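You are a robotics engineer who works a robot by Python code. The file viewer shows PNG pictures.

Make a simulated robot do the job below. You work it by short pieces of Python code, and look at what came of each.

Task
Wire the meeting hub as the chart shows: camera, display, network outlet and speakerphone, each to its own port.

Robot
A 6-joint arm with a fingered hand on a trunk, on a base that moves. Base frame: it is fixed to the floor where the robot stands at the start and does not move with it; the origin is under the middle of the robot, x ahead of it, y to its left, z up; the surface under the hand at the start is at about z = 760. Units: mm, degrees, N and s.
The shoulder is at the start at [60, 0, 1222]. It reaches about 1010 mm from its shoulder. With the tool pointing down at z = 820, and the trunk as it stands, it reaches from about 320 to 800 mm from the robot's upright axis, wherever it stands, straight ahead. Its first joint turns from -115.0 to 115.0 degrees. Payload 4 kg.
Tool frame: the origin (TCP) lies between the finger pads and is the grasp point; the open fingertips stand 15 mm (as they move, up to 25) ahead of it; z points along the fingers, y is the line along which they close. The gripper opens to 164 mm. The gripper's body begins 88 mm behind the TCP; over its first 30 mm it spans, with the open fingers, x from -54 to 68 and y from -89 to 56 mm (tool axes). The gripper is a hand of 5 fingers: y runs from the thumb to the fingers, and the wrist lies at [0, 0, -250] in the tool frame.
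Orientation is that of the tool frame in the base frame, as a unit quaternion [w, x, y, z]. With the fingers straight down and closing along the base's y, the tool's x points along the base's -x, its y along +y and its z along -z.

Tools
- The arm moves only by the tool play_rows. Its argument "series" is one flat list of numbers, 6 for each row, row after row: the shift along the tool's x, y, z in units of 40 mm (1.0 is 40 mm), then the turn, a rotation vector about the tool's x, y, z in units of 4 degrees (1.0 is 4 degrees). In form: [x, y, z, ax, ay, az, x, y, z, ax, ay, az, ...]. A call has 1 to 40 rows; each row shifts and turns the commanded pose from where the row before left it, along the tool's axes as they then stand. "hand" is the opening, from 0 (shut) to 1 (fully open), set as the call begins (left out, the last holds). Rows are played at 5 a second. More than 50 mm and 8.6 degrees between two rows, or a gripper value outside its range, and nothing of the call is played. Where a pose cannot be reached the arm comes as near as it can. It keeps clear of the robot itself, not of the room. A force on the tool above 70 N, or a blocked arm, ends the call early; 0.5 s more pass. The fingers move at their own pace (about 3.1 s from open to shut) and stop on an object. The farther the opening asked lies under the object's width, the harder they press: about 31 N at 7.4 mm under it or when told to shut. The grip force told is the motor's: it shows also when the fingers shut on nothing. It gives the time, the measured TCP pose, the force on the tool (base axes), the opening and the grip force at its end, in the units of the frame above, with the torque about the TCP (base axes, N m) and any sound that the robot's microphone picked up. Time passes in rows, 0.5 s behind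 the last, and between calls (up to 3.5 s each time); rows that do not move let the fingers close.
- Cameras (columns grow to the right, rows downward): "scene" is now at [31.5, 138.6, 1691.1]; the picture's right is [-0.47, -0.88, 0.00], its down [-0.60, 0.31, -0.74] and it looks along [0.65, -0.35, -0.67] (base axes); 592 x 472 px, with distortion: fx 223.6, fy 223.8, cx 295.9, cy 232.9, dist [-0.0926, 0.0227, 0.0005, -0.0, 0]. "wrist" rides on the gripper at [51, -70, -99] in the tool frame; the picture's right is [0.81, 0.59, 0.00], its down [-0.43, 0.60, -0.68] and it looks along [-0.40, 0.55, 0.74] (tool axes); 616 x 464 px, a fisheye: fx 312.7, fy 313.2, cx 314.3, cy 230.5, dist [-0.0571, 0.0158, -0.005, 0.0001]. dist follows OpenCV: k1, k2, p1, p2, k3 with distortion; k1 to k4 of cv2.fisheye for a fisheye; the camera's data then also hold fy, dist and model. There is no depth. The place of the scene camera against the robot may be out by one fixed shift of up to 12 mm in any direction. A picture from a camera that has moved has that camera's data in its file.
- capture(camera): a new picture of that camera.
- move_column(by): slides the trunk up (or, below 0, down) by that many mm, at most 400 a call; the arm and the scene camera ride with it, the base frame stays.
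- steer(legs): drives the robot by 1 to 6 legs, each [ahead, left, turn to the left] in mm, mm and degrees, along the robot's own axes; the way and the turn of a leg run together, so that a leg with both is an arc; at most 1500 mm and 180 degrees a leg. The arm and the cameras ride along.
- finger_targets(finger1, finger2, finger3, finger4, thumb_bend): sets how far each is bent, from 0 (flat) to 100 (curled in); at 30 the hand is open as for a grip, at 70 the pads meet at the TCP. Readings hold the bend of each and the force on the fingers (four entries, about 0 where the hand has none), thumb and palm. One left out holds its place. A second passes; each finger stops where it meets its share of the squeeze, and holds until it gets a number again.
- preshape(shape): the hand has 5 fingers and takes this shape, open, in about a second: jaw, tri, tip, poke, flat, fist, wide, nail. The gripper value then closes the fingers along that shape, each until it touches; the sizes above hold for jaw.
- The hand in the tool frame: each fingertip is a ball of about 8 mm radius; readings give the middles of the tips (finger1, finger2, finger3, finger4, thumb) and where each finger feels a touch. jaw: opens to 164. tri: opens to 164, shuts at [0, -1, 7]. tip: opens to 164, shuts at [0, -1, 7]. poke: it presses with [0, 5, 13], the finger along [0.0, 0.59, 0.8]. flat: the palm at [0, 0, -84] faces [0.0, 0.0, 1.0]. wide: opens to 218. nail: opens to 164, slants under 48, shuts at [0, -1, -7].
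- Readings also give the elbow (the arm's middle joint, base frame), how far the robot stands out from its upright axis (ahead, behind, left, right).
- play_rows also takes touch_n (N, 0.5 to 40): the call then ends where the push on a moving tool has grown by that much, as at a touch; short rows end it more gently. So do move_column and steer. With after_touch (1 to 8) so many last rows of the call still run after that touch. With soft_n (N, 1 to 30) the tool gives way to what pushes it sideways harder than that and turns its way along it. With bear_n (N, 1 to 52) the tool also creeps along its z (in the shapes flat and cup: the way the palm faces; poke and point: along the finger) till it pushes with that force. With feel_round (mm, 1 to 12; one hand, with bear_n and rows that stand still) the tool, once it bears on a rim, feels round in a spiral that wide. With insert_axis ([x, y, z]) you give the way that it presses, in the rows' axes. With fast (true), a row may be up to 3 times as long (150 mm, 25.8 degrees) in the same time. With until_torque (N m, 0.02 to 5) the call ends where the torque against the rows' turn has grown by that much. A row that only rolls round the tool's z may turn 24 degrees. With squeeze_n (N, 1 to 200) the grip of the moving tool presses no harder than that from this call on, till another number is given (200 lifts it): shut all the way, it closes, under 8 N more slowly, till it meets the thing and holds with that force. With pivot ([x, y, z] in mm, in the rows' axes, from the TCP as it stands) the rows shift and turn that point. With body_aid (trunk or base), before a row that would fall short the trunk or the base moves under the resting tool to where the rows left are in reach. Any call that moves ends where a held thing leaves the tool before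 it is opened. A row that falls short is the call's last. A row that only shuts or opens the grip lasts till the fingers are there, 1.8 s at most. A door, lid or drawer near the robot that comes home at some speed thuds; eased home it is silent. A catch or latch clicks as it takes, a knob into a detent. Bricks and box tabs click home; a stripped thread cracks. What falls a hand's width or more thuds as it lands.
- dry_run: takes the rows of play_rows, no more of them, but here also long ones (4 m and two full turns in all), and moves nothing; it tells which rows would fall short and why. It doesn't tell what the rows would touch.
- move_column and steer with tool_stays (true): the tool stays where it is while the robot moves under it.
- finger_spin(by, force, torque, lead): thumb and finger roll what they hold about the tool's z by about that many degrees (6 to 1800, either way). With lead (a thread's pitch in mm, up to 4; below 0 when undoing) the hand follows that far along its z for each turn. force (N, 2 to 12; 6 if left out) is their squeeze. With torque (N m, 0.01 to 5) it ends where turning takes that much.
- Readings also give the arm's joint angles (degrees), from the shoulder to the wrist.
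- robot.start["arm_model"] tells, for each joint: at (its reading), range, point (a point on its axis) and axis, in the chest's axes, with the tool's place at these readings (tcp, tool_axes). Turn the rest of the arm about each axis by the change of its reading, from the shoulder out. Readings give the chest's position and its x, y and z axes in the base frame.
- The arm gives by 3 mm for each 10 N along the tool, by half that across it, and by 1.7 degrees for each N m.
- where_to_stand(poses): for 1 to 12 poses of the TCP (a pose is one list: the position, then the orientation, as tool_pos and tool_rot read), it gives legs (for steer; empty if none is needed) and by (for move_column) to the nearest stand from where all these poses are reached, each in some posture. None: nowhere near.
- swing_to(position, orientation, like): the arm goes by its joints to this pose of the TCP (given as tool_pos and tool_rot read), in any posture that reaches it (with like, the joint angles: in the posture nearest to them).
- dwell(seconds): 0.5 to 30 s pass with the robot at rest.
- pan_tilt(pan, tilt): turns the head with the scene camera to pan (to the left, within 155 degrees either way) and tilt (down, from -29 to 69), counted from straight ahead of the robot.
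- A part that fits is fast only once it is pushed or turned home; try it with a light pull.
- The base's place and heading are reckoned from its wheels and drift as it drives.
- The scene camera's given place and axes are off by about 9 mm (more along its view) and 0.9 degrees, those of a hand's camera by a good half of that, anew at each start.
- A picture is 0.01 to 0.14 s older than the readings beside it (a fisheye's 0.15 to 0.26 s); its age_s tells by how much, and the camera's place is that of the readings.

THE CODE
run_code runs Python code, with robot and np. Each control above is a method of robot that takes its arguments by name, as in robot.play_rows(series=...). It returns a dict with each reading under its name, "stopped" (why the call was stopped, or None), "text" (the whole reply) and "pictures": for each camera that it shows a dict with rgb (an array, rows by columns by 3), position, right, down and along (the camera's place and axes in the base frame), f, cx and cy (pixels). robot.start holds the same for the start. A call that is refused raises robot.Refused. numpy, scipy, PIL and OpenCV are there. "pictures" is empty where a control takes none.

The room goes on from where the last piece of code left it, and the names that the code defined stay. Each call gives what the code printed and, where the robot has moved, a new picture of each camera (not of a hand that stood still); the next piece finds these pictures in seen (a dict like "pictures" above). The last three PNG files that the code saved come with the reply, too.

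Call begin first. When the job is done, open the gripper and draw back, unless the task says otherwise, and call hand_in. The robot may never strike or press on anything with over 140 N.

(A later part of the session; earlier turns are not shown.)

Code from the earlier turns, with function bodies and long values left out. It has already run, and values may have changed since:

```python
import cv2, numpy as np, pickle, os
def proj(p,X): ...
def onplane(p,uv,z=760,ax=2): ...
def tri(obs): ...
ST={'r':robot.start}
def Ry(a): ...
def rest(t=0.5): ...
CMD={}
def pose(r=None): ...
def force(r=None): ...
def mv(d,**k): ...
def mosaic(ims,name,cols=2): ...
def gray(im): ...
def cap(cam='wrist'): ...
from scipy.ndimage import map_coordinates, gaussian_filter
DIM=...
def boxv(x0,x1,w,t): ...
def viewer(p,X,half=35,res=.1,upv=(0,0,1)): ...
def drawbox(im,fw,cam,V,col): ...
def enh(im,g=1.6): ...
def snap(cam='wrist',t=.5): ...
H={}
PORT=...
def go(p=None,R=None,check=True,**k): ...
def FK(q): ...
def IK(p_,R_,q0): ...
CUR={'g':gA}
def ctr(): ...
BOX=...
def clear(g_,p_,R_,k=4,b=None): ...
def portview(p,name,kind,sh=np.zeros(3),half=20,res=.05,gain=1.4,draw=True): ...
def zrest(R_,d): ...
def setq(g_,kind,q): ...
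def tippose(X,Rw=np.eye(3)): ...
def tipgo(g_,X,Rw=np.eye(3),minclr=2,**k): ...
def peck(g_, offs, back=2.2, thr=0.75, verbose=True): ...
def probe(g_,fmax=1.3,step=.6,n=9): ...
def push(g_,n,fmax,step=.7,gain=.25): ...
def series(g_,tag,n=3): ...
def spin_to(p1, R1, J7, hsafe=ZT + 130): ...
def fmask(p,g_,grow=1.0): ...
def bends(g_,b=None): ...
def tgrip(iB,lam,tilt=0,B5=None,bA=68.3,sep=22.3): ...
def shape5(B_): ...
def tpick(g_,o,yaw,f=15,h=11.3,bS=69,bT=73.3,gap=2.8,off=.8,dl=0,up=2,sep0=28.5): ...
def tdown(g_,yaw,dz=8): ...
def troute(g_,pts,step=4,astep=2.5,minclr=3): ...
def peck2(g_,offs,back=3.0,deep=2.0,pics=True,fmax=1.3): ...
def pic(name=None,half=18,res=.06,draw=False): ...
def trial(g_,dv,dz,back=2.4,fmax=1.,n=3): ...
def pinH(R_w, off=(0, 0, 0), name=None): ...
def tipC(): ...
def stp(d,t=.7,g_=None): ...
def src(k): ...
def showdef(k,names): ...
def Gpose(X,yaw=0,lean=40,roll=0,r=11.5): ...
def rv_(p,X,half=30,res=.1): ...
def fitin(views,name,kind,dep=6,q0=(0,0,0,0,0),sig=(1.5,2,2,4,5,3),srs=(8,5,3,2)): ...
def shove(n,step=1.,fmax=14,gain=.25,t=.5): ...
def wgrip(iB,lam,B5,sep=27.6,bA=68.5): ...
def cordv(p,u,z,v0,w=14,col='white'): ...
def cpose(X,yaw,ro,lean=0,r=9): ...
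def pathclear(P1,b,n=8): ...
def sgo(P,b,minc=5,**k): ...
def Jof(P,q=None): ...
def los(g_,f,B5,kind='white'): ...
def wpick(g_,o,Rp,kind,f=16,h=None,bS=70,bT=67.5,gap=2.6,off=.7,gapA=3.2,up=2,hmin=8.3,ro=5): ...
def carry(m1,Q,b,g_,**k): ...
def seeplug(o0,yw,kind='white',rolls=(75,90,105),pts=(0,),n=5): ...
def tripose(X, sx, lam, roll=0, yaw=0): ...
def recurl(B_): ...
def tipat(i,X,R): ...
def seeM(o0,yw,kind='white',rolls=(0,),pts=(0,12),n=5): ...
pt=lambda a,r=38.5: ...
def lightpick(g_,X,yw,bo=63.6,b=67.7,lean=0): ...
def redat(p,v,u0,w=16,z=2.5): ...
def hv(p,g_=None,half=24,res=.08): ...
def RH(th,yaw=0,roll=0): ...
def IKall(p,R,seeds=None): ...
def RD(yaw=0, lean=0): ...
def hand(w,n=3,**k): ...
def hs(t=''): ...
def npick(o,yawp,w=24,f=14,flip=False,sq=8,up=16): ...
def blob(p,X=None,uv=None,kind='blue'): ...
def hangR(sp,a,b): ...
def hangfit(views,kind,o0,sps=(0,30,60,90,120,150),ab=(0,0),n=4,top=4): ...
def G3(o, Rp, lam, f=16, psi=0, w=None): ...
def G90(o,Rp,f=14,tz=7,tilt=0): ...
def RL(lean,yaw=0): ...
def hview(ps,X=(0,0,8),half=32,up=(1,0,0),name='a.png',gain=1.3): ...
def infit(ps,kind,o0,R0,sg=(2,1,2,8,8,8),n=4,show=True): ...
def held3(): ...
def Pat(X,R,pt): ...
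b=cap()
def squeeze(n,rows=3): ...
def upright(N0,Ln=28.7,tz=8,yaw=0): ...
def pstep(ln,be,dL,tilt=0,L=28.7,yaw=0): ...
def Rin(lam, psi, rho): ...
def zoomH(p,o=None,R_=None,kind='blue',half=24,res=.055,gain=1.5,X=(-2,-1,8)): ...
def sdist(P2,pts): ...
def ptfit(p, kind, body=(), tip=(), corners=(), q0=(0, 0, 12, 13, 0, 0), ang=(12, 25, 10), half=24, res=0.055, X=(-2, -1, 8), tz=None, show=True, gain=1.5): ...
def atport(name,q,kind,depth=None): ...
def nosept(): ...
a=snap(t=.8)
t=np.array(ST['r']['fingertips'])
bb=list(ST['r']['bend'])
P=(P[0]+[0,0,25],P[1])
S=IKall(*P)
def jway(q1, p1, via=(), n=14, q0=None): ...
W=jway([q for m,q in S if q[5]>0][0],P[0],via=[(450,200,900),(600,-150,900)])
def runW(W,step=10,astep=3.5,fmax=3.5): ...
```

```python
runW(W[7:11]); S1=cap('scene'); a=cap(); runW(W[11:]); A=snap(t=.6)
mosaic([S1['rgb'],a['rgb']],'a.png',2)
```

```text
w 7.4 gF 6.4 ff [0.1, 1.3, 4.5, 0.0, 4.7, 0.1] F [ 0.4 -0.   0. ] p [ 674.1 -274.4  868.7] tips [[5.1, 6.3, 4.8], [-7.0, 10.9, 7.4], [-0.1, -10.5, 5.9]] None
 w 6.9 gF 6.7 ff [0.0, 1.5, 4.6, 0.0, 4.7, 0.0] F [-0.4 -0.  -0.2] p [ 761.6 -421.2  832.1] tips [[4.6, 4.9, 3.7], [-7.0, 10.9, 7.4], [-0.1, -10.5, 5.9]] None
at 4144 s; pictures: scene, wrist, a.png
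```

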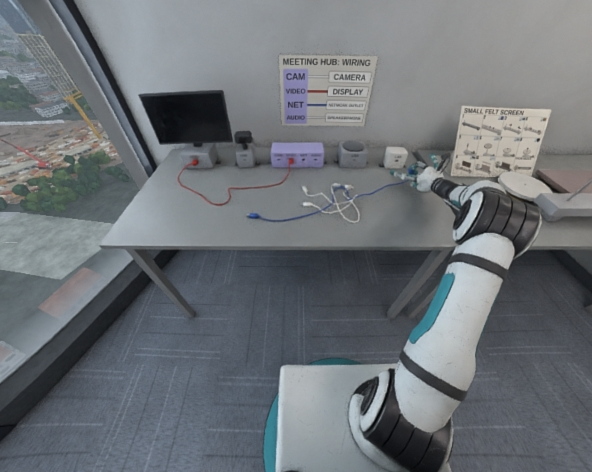

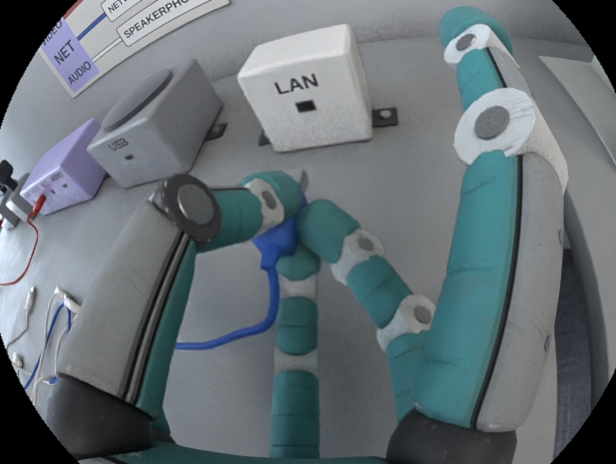

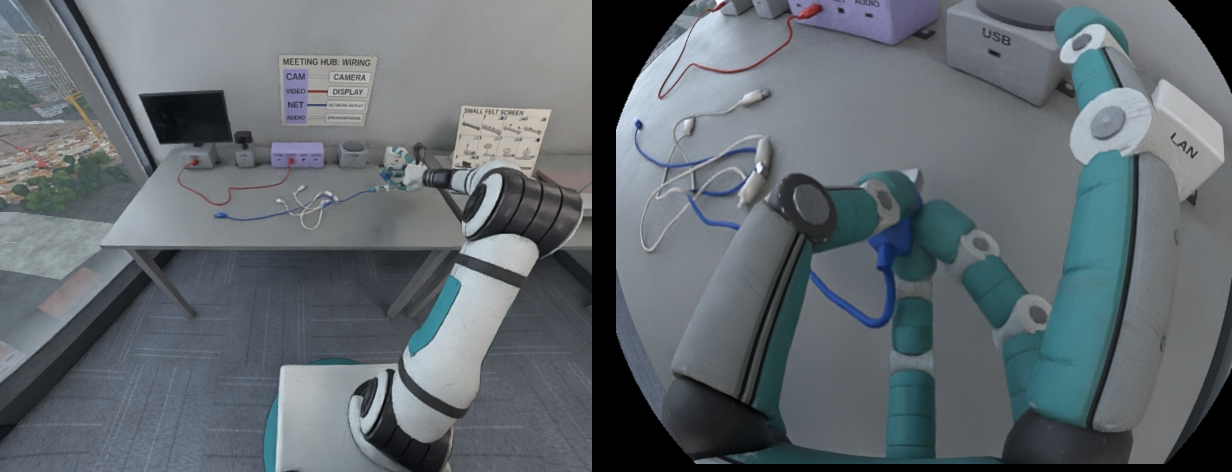

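```python
def darkc(p,uv,r=14):
    G=gray(p['rgb']); x,y=int(uv[0]),int(uv[1]); w=G[y-r:y+r+1,x-r:x+r+1]; th=(w.min()+np.median(w))/2; n,L=cv2.connectedComponents((w<th).astype(np.uint8))
    j=np.unravel_index(np.argmin(gaussian_filter(w,1.5)+np.hypot(*np.mgrid[-r:r+1,-r:r+1])*2),w.shape); m=L==L[j]; yy,xx=np.nonzero(m); return np.array([xx.mean()+x-r,yy.mean()+y-r])
uA=darkc(A,(306,106)); X=onplane(A,uA,882,ax=0)[0]; print(uA,X)
mv([35,35,0],step=6,show=False); B=snap(t=.8); uB=darkc(B,proj(B,X[None])[0]); print(uB)
mv([10,-60,-8],step=6,show=False); C=snap(t=.8); uC=darkc(C,proj(C,X[None])[0]); print(uC)
X,e=tri([(A,uA),(B,uB),(C,uC)]); print(X,e)
mosaic([enh(viewer(p,X,30,.12)[0],1) for p in (A,B,C)],'b.png',3); mosaic([zoomH(C,H['o'],H['R'],half=32,res=.075,gain=1.2)[0]],'a.png',1)
```

```text
[305.42 105.94] [ 882.   -401.88  807.19]
[350.7  127.55]
[257.4  144.88]
[ 887.85 -398.97  803.32] [[-1.0, 0.4], [0.9, 0.6], [0.3, -1.0]]
at 4150 s; pictures: scene, wrist, b.png, a.png
```

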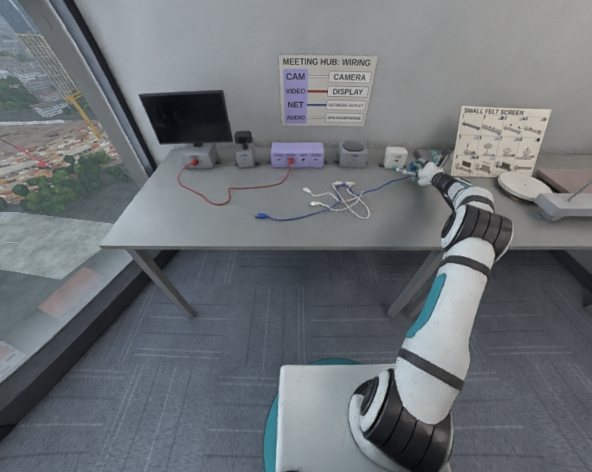

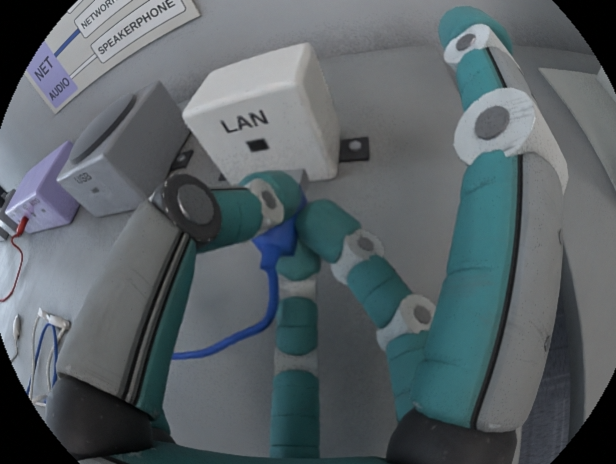

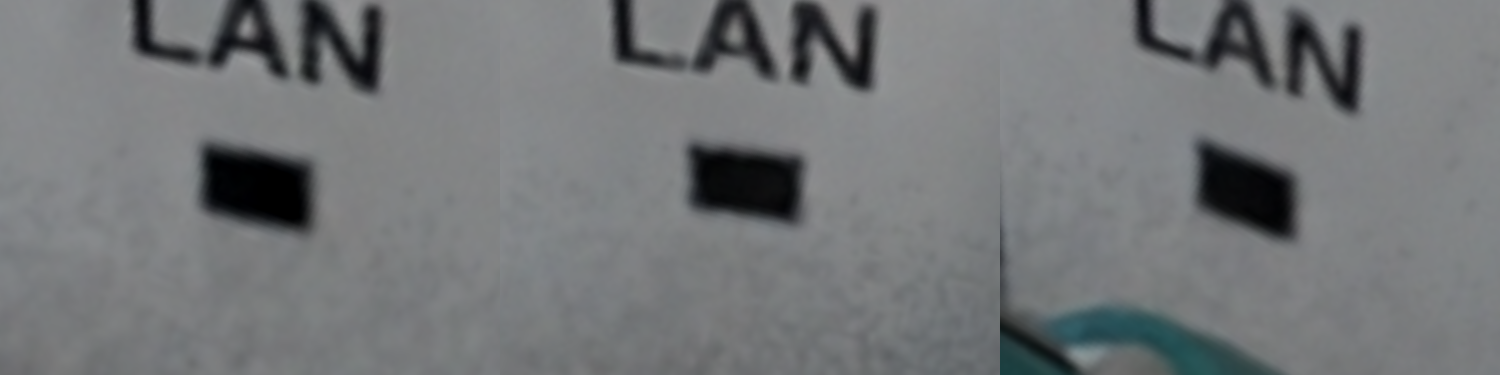

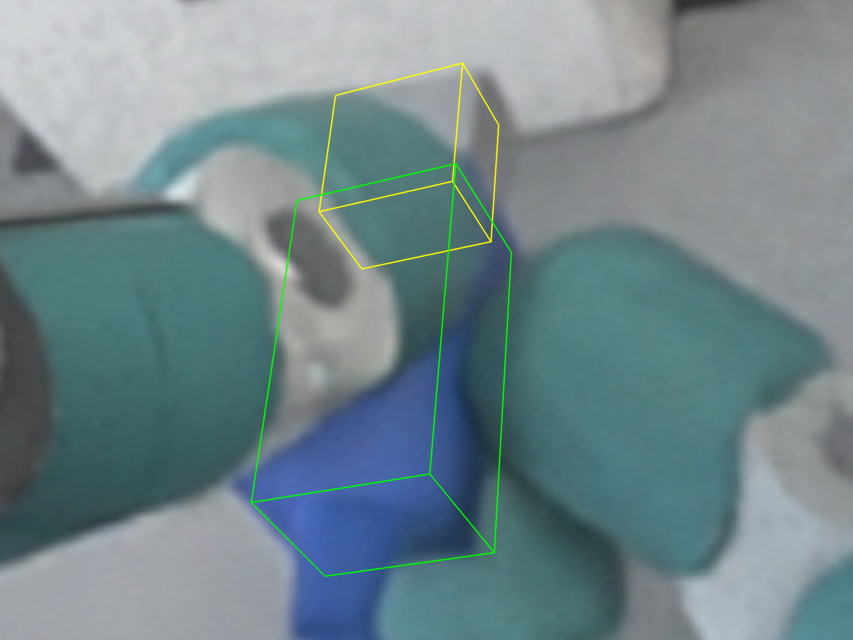

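```python
PORT['lan']=np.array([887.5,-399,803.6]); BOX['lan']=([887,-440,761.3],[960,-358,845]); CUR['port']='lan'; SH=np.zeros(3)
squeeze(20,5); rest(1); hs(); print(ST['r'].get('touch'))
sgo(tippose(PORT['lan']+[-25,0,6]),bb,step=5,minc=3); a=snap(t=.8); hs()
mosaic([zoomH(a,half=32,res=.075,gain=1.2)[0],zoomH(a,H['o'],H['R'],half=32,res=.075,gain=1.2)[0]],'a.png',2)
```

```text
w 6.9 gF 13.7 ff [0.0, 4.0, 9.5, 0.1, 10.9, 0.1] F [-0.1  0.  -0.1] p [ 805.9 -445.3  825. ] tips [[4.0, 5.6, 4.4], [-7.1, 10.2, 7.0], [0.6, -8.9, 6.3]] None
[None, [-0.7, 4.8, 7.8], [-6.2, 6.4, 6.1], None, [-1.7, -4.4, 6.6]]
clr (8.3, 'desk', 'f3.1')
 w 6.9 gF 13.7 ff [0.1, 4.1, 10.6, 0.1, 11.8, 0.1] F [-0.2 -0.  -0.1] p [ 829.9 -405.6  813.8] tips [[4.0, 5.6, 4.4], [-7.1, 10.2, 7.0], [0.6, -8.9, 6.3]] None
at 4155 s; pictures: scene, wrist, a.png
```

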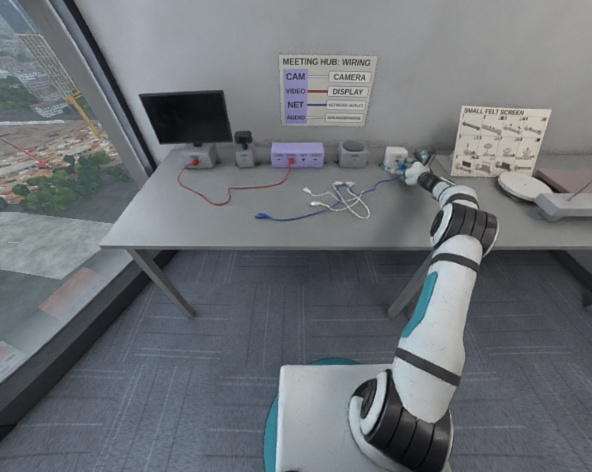

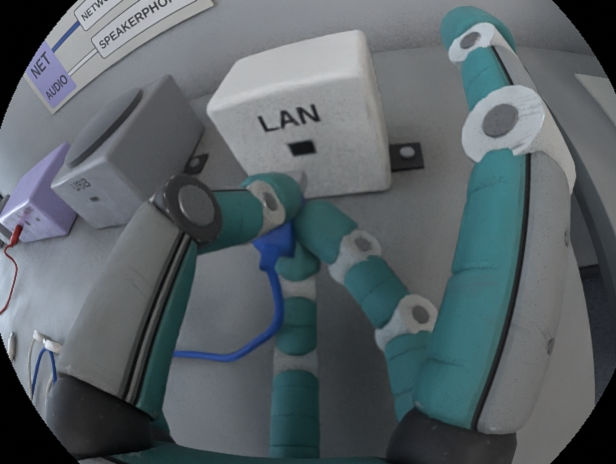

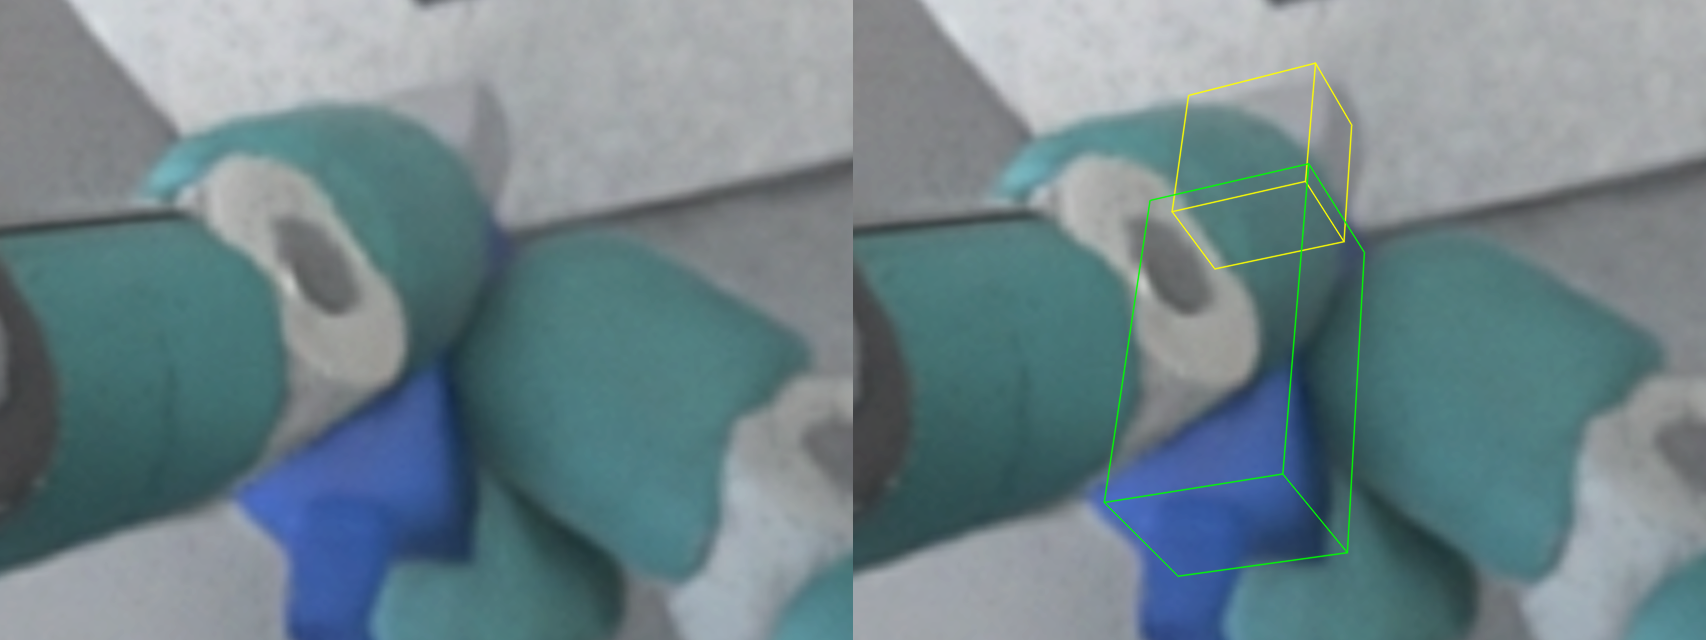

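```python
ptfit(a,'blue',body=[(258,520),(285,543),(420,560),(474,520),(500,220)],tip=[(400,100),(475,84),(510,135),(502,195)],corners=[((-1,-1,-1),(472,560)),((-1,1,1),(234,495)),((-1,0,0),(345,528))],q0=H['q'],half=32,res=.075,gain=1.2)
bb=list(ST['r']['bend']); print(clear(None,*tippose(PORT['lan']+[12.7,0,0]),k=3,b=bb))
def slotd(p,name):
    u=darkc(p,proj(p,PORT[name][None])[0]); return onplane(p,u,PORT[name][0],ax=0)[0]-PORT[name]
print('slot shift',slotd(a,'lan'))
sgo(tippose(PORT['lan']+[-14,0,2]),bb,step=3,minc=1,touch_n=3); b=snap(t=.8); hs(); print('slot shift',slotd(b,'lan'))
def pv3(p,draw=True,half=22,res=.06,gain=1.1): return portview(p,CUR['port'],H['kind'],SH,half=half,res=res,gain=gain,draw=draw)
mosaic([pv3(b,False),pv3(b)],'b.png',2)
```

```text
q [-7.8  1.1 15.9  8.1 14.8 16.9] sd [0.8 0.6 0.8 1.5 1.1 3.2] res [ 0.1 -0.8 -0.4 -0.8  1.2 -0.4 -0.5 -0.8 -0.6 -0.2 -0.4 -0.7 -0.7  0.9 -0.6  0.5 -0.2  0.1  0.1 -0.3  0.2 -0.2] tip [-0.1 -1.  33.4]
[(-1.3, 'desk', 'f3.0'), (3.4, 'lan', 'f5.tip'), (65.7, 'spk', 'f4.tip')]
slot shift [0.   0.99 0.17]
clr (0.7, 'desk', 'f3.0')
Traceback (most recent call last):
  File "code508", line 6, in <module>
    sgo(tippose(PORT['lan']+[-14,0,2]),bb,step=3,minc=1,touch_n=3); b=snap(t=.8); hs(); print('slot shift',slotd(b,'lan'))
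    ~~~^^^^^^^^^^^^^^^^^^^^^^^^^^^^^^^^^^^^^^^^^^^^^^^^^^^^^^^^^^^
  File "code399", line 5, in sgo
    c=pathclear(P,b); print('clr',c); assert c[0]>minc,c
                                             ^^^^^^^^^
AssertionError: (0.7, 'desk', 'f3.0')
at 4155 s; pictures: a.png
```

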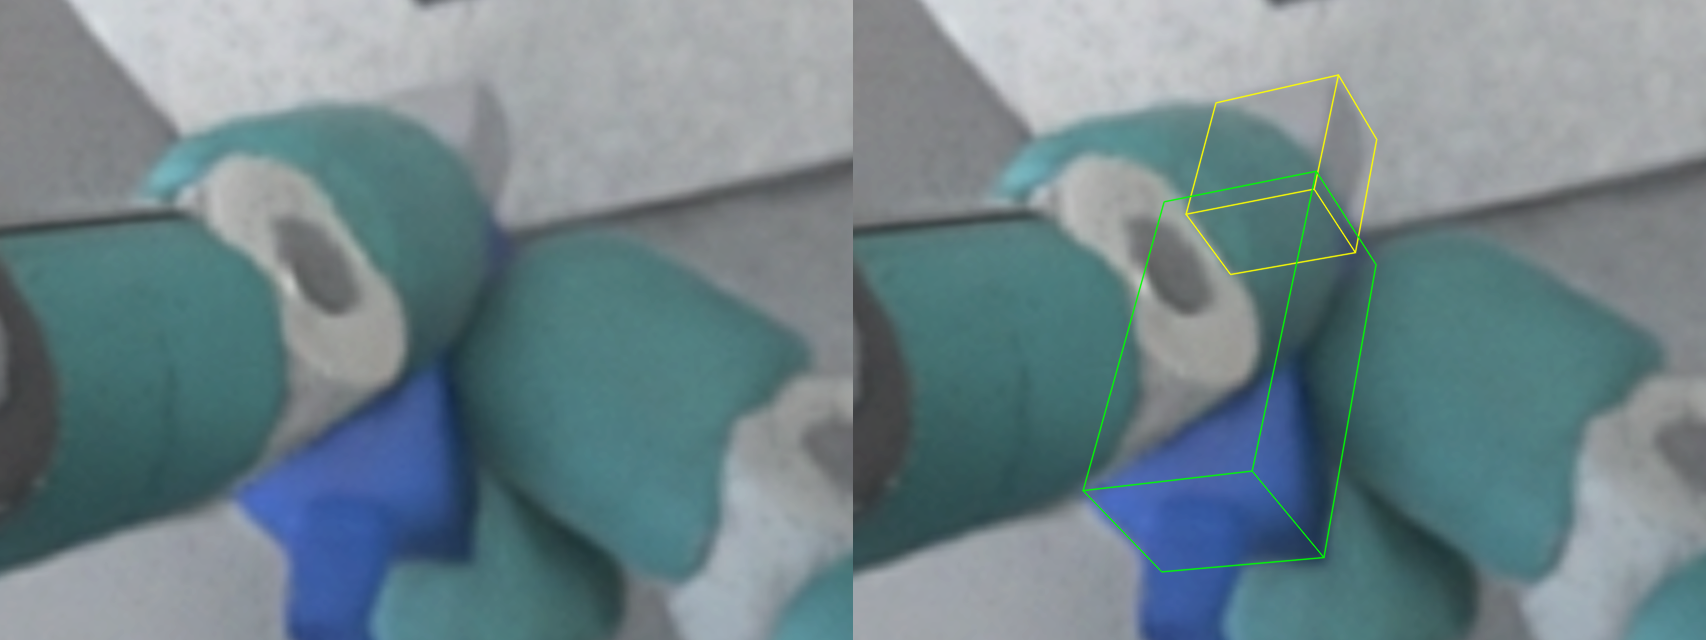

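```python
RW=Ry(3)
def pv3(p,draw=True,half=22,res=.06,gain=1.1): return portview(p,CUR['port'],H['kind'],SH,half=half,res=res,gain=gain,draw=draw)
PORT['lan']+=[0,.8,0]
sgo(tippose(PORT['lan']+[-14,0,2],RW),bb,step=3,minc=1,touch_n=3); b=snap(t=.8); hs(); print('slot shift',slotd(b,'lan'))
sgo(tippose(PORT['lan']+[-4,0,0],RW),bb,step=2,minc=0,touch_n=3); c=snap(t=.8); hs()
mosaic([pv3(b,False),pv3(b),pv3(c,False),pv3(c)],'b.png',2)
```

```text
clr (5.6, 'desk', 'f3.1')
 w 6.9 gF 14.2 ff [0.0, 3.7, 10.7, 0.1, 11.6, 0.0] F [ 0.1  0.  -0.4] p [ 841.3 -407.3  809.9] tips [[4.0, 5.6, 4.4], [-7.1, 10.2, 7.0], [0.6, -8.9, 6.3]] None
slot shift [ 0.    0.34 -0.75]
clr (3.6, 'desk', 'f3.1')
 w 6.9 gF 14.2 ff [0.1, 3.7, 10.6, 0.1, 11.7, 0.0] F [-0.1  0.2 -0.4] p [ 852.6 -409.5  808.5] tips [[4.0, 5.6, 4.4], [-7.1, 10.2, 7.0], [0.6, -8.9, 6.3]] None
at 4160 s; pictures: scene, wrist, b.png
```

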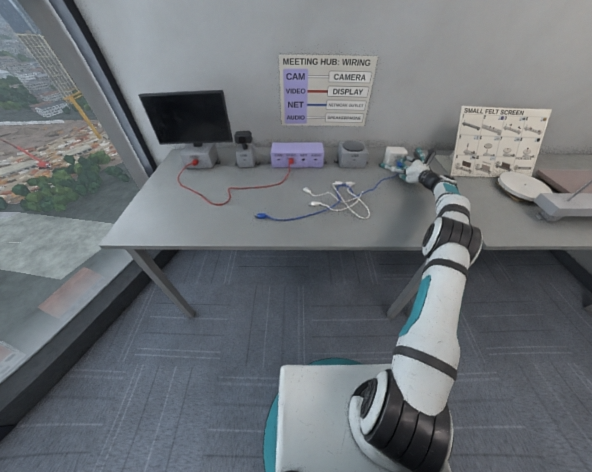

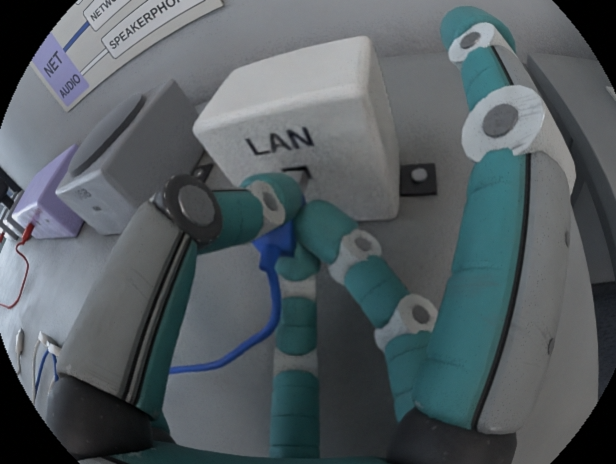

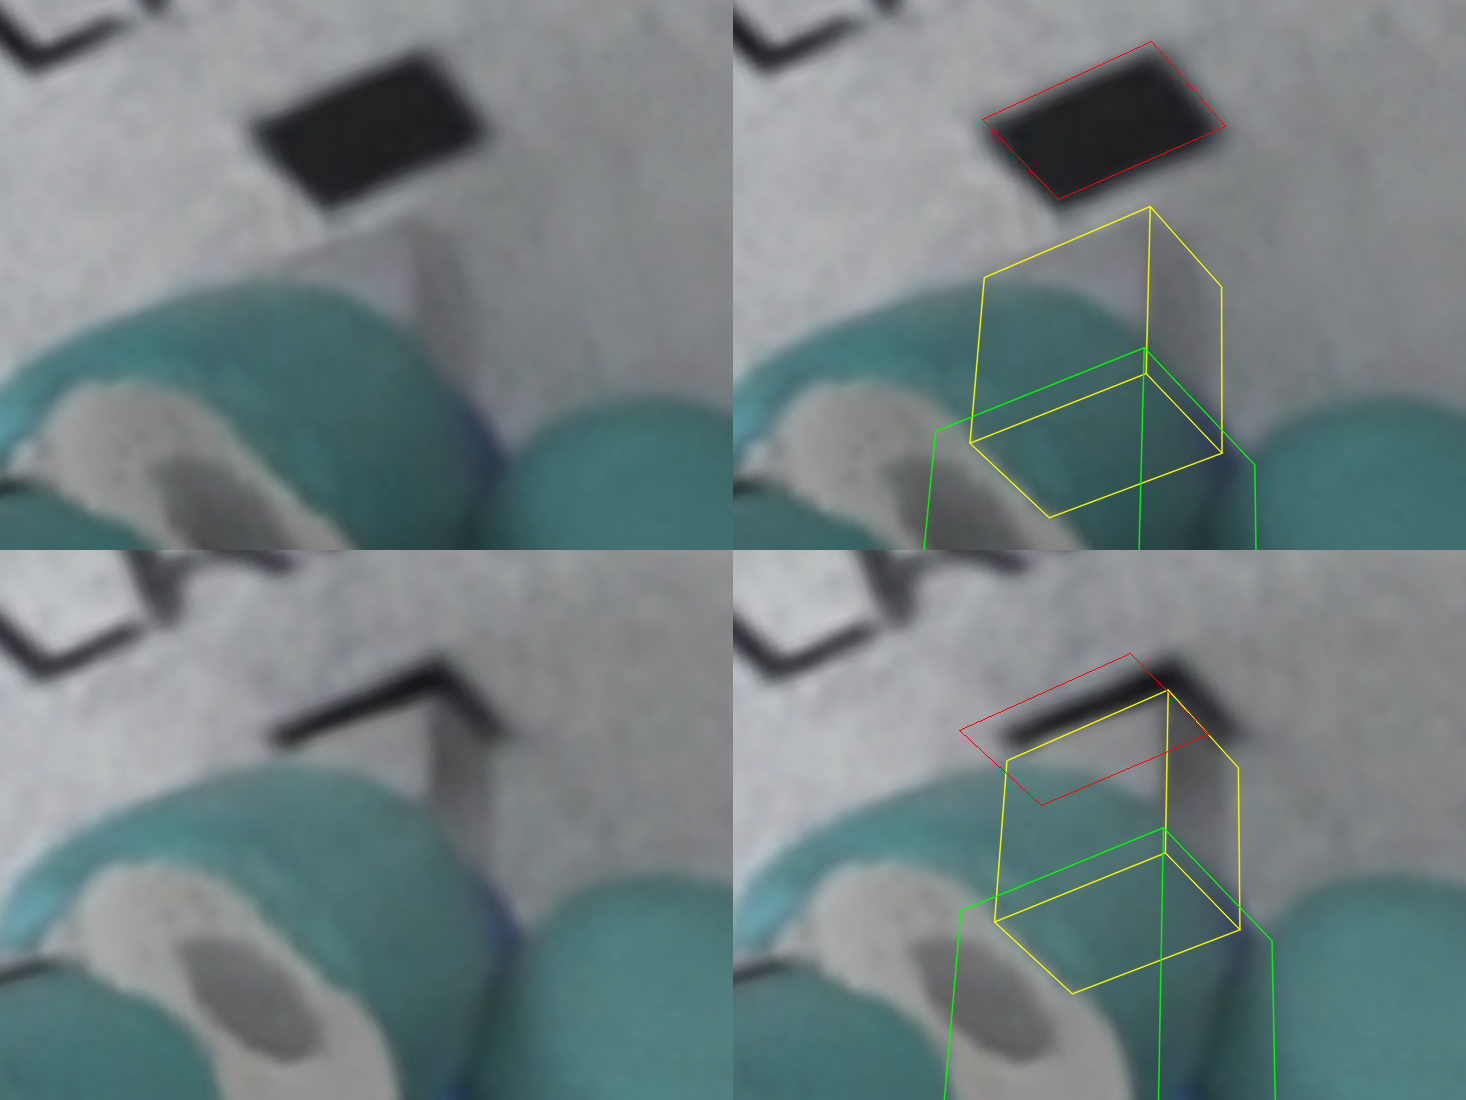

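```python
def dep():
    p_,R=pose(); return (p_+R@nosept()-PORT[CUR['port']]-SH).round(1)
def feed3(n,d=1.5,fmax=6,dirv=(1,0,0),pics=None):
    for i in range(n):
        r=mv(np.array(dirv)*d,step=d,show=False); rest(.5); F=force(); ff=ST['r']['finger forces']
        print('tip',dep(),'F',F.round(1),'ff',ff[:5],'w',ST['r']['grip_width'])
        if pics is not None: pics.append(cap())
        if -F[0]>fmax or not held3() or np.hypot(F[1],F[2])>7: break
pics=[]; feed3(8,1.5,6,pics=pics); mosaic([pv3(p,False,res=.1) for p in pics[-6:]],'a.png',3)
```

```text
tip [-1.4  0.4 -0.5] F [ 0.3  0.1 -0.4] ff [0.0, 3.6, 10.6, 0.1, 11.8] w 6.9
tip [ 0.5 -1.3  0.3] F [ 0.2 -0.3 -0.1] ff [0.0, 3.8, 10.7, 0.0, 11.6] w 6.9
tip [ 0.5 -0.8 -0.7] F [-1.  -0.3 -0.9] ff [0.1, 4.2, 11.1, 0.0, 11.4] w 7.2
tip [ 2.  -1.4 -0.6] F [-3.5 -0.9 -0.8] ff [0.0, 7.8, 15.3, 0.0, 17.8] w 7.3
tip [ 1.6 -1.8  0.8] F [-5.4 -1.1 -1.5] ff [0.0, 7.6, 15.5, 0.1, 17.2] w 7.2
tip [ 3.1 -2.1  1.1] F [-8.1 -1.3 -1.4] ff [0.1, 7.2, 16.2, 0.0, 17.5] w 7.3
at 4167 s; pictures: scene, wrist, a.png
```

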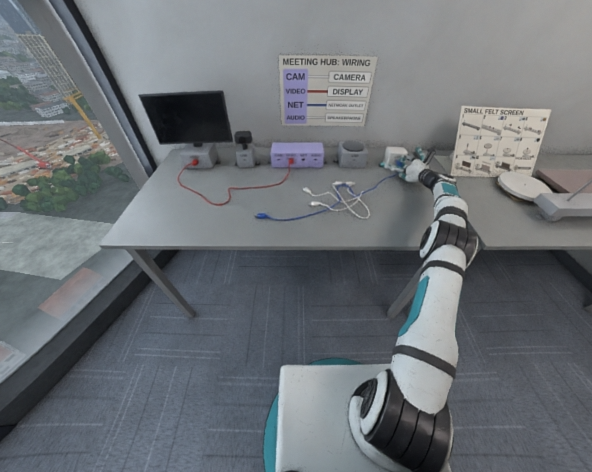

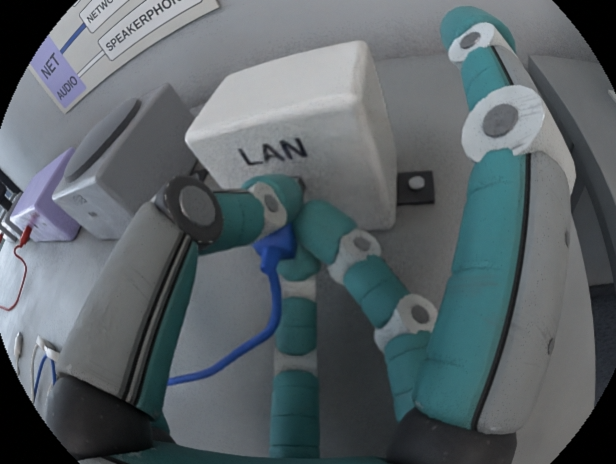

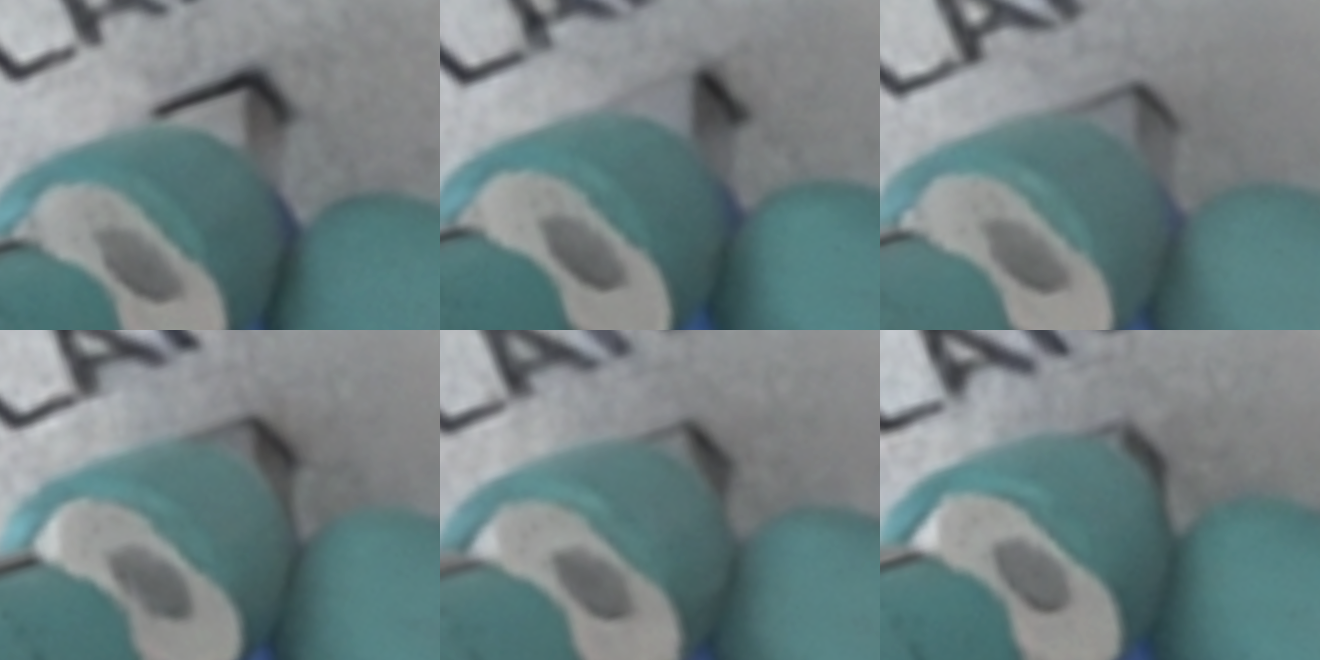

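```python
pics=[]; feed3(7,1.5,15,pics=pics); mosaic([pv3(p,False,res=.12,half=28) for p in pics[-6:]],'a.png',3)
```

```text
tip [ 5.  -2.4  0.1] F [-8.5 -2.4 -0.4] ff [0.0, 7.7, 15.9, 0.0, 17.8] w 7.3
tip [ 6.8 -3.9 -0.3] F [-8.6 -2.  -1.5] ff [0.0, 8.0, 16.8, 0.1, 17.5] w 7.3
tip [ 6.8 -2.7 -1. ] F [-10.4  -1.1  -2. ] ff [0.0, 8.6, 17.6, 0.0, 17.6] w 7.6
tip [ 8.4 -3.1  0. ] F [-13.4  -1.5  -1.7] ff [0.0, 8.8, 18.5, 0.1, 18.4] w 7.6
tip [ 9.4 -2.7  0.3] F [-15.2  -0.5  -0.6] ff [0.1, 8.4, 16.1, 0.0, 18.4] w 8.2
at 4173 s; pictures: scene, wrist, a.png
```

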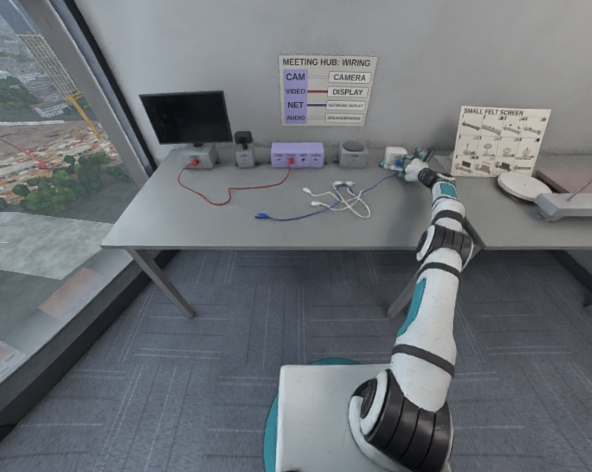

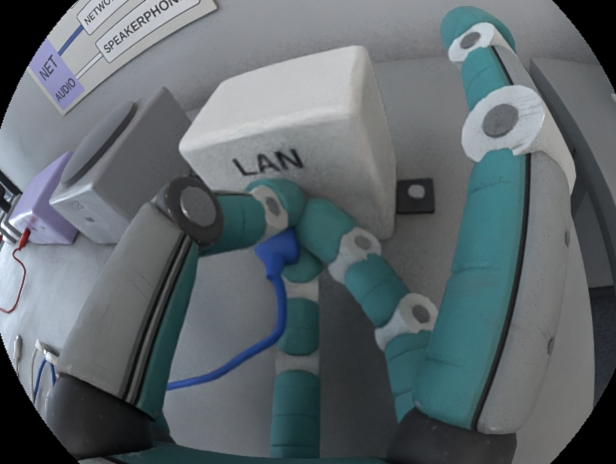

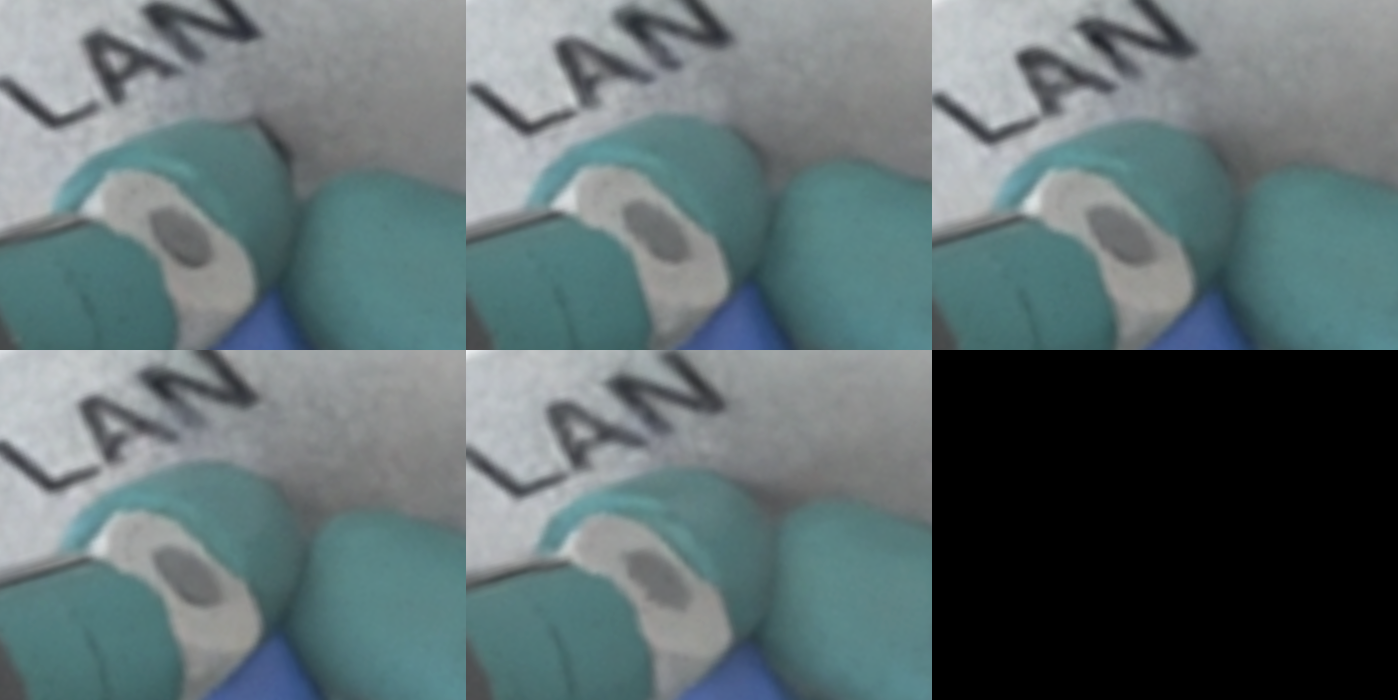

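```python
pics=[]; feed3(5,1.5,20,pics=pics); mosaic([zoomH(p,half=32,res=.12,gain=1.2)[0] for p in pics[-3:]],'a.png',3)
```

```text
tip [10.8 -2.6  0.9] F [-17.4   0.1  -0.1] ff [0.1, 8.0, 15.9, 0.0, 18.9] w 7.3
tip [11.7 -4.2  0.9] F [-20.4  -0.2  -0.3] ff [0.0, 8.4, 16.1, 0.0, 19.0] w 7.2
at 4175 s; pictures: scene, wrist, a.png
```

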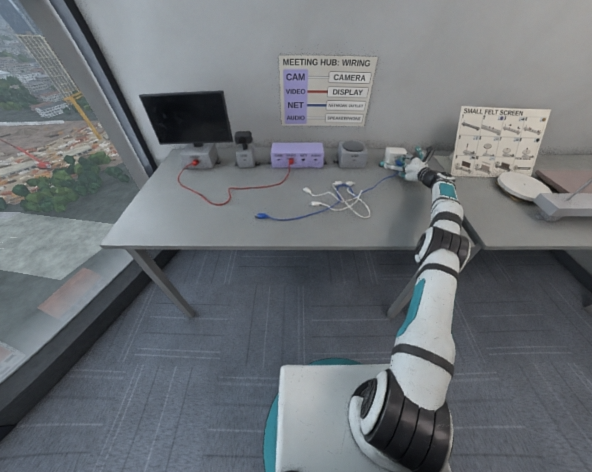

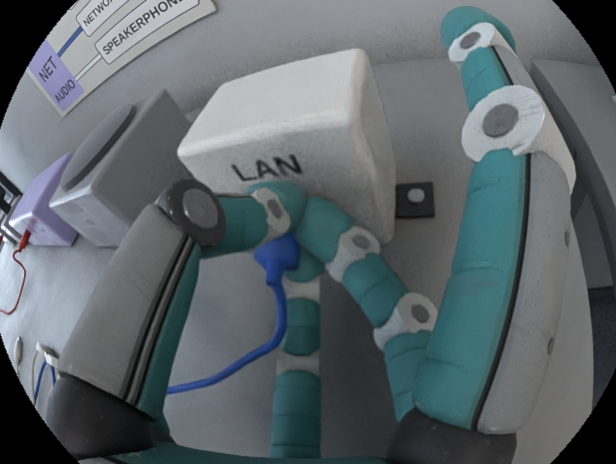

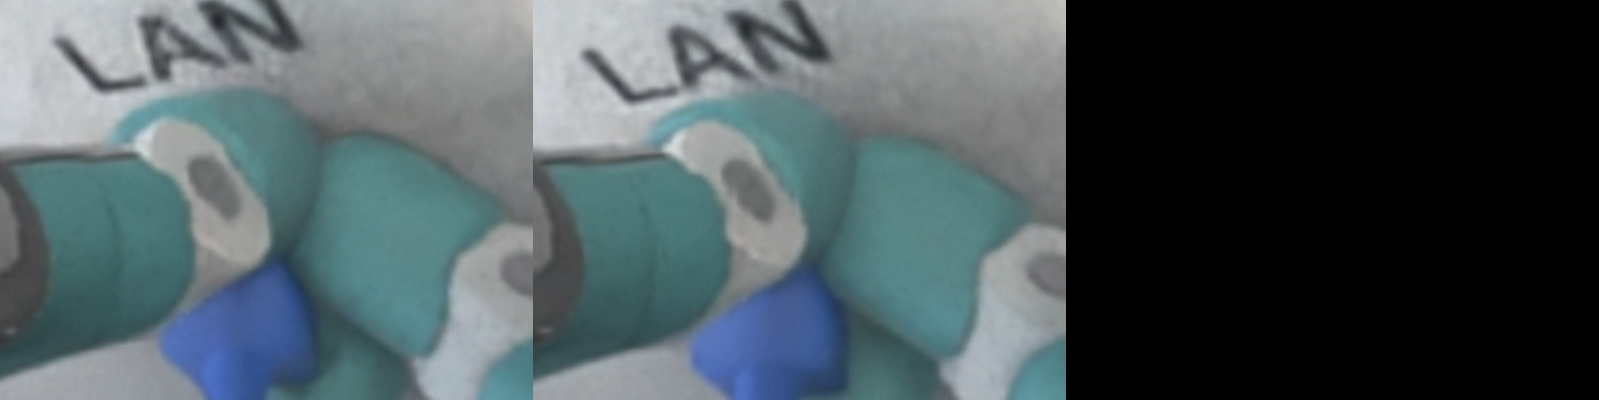

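```python
def seatview(p,name,kind,deps=(None,),half=30,res=.08,gain=1.2,sh=(0,0,0),X=None):
    d=DIM[kind]; X0=PORT[name]+sh; im,fw,bw=viewer(p,X0+[-14,0,0],half,res); im=enh(im,gain); out=[im.copy()]
    for dp in deps:
        dp=d['tl'] if dp is None else dp; o=X0+[dp-d['tl'],0,0]; i2=im.copy(); drawbox(i2,fw,p['position'],o+boxv(-d['L'],0,d['W'],d['T']),(0,255,0)); out.append(i2)
    return out
a=snap(t=.6); hs(); print(ST['r'].get('touch')); mosaic(seatview(a,'lan','blue',(None,7),res=.1),'a.png',3)
```

```text
w 7.2 gF 20.2 ff [0.0, 8.4, 16.1, 0.0, 19.1, 0.0] F [-20.5   0.4  -0.3] p [ 867.6 -411.4  810.2] tips [[4.3, 2.9, 2.7], [-6.2, 13.8, 7.2], [0.6, -6.5, 4.1]] None
[None, [-1.8, 2.8, 7.2], [-5.2, 9.2, 6.9], None, [-0.6, -2.6, 3.4]]
at 4175 s; pictures: scene, wrist, a.png
```

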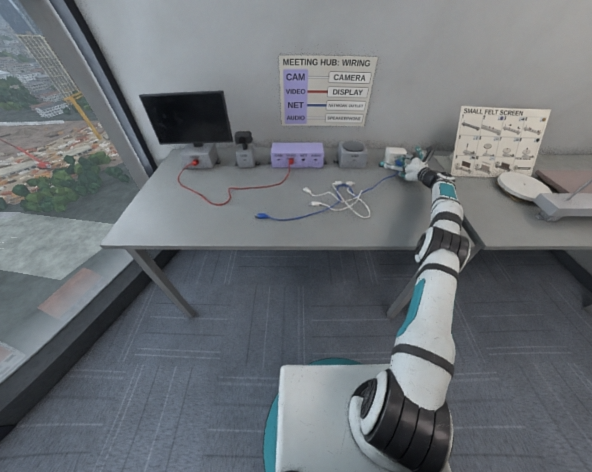

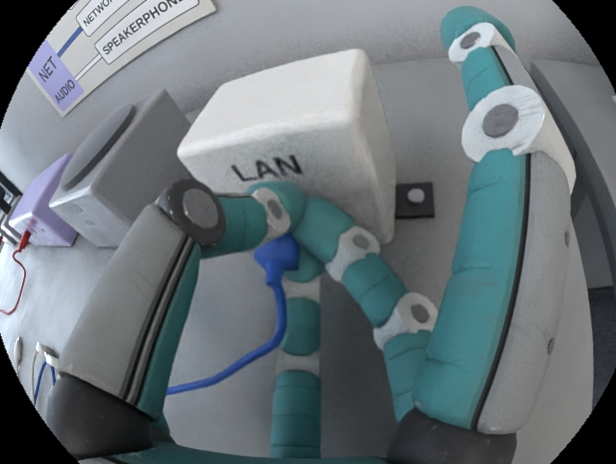

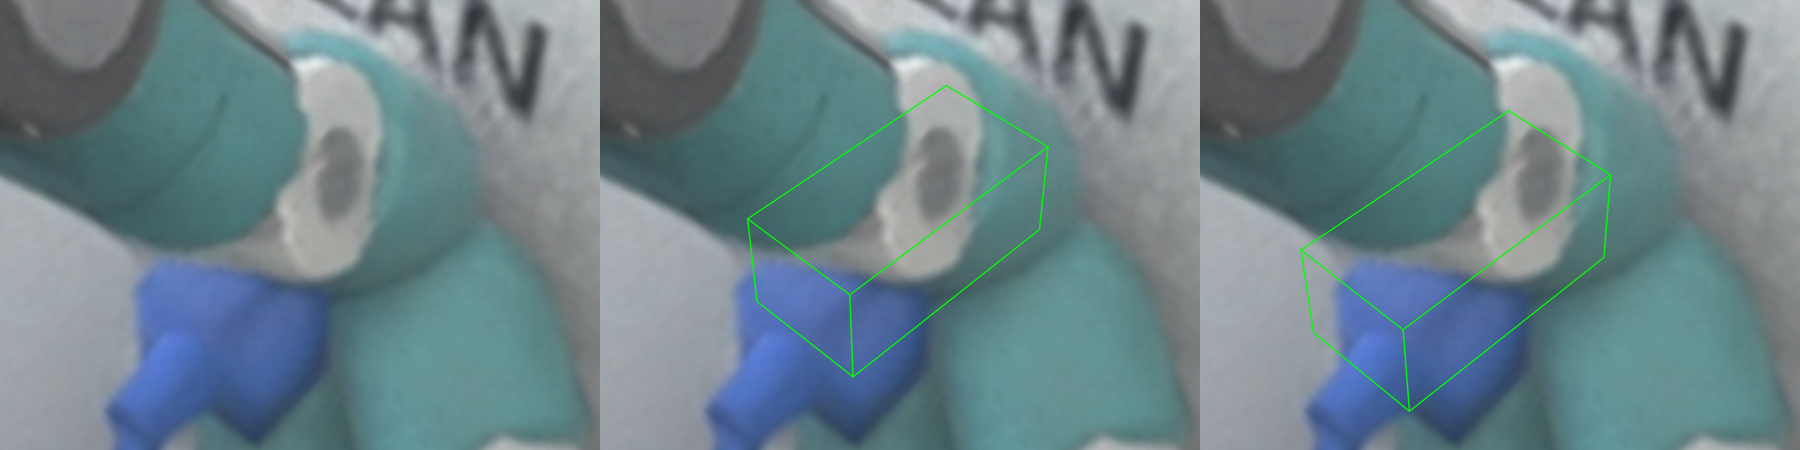

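```python
pics=[]; feed3(3,1.4,24,dirv=(-.1,.87,.5),pics=pics); mosaic(seatview(pics[-1],'lan','blue',(None,8),res=.1),'a.png',3); print(ST['r']['fingertips'])
```

```text
tip [11.4 -3.3  1.4] F [-16.1  -1.3  -0.9] ff [0.0, 8.6, 15.8, 0.0, 17.7] w 7.0
tip [11.4 -3.1  1.5] F [-15.5  -2.8  -1.9] ff [0.0, 9.7, 16.1, 0.0, 17.5] w 7.0
tip [11.7 -2.4  1.4] F [-13.4  -5.4  -1.8] ff [0.0, 9.9, 16.2, 0.0, 17.2] w 7.2
[[88.8, -29.2, 4.9], [4.7, 2.9, 3.3], [-5.4, 13.9, 7.8], [-89.1, -29.0, 3.9], [-0.2, -5.6, 2.5]]
at 4178 s; pictures: scene, wrist, a.png
```

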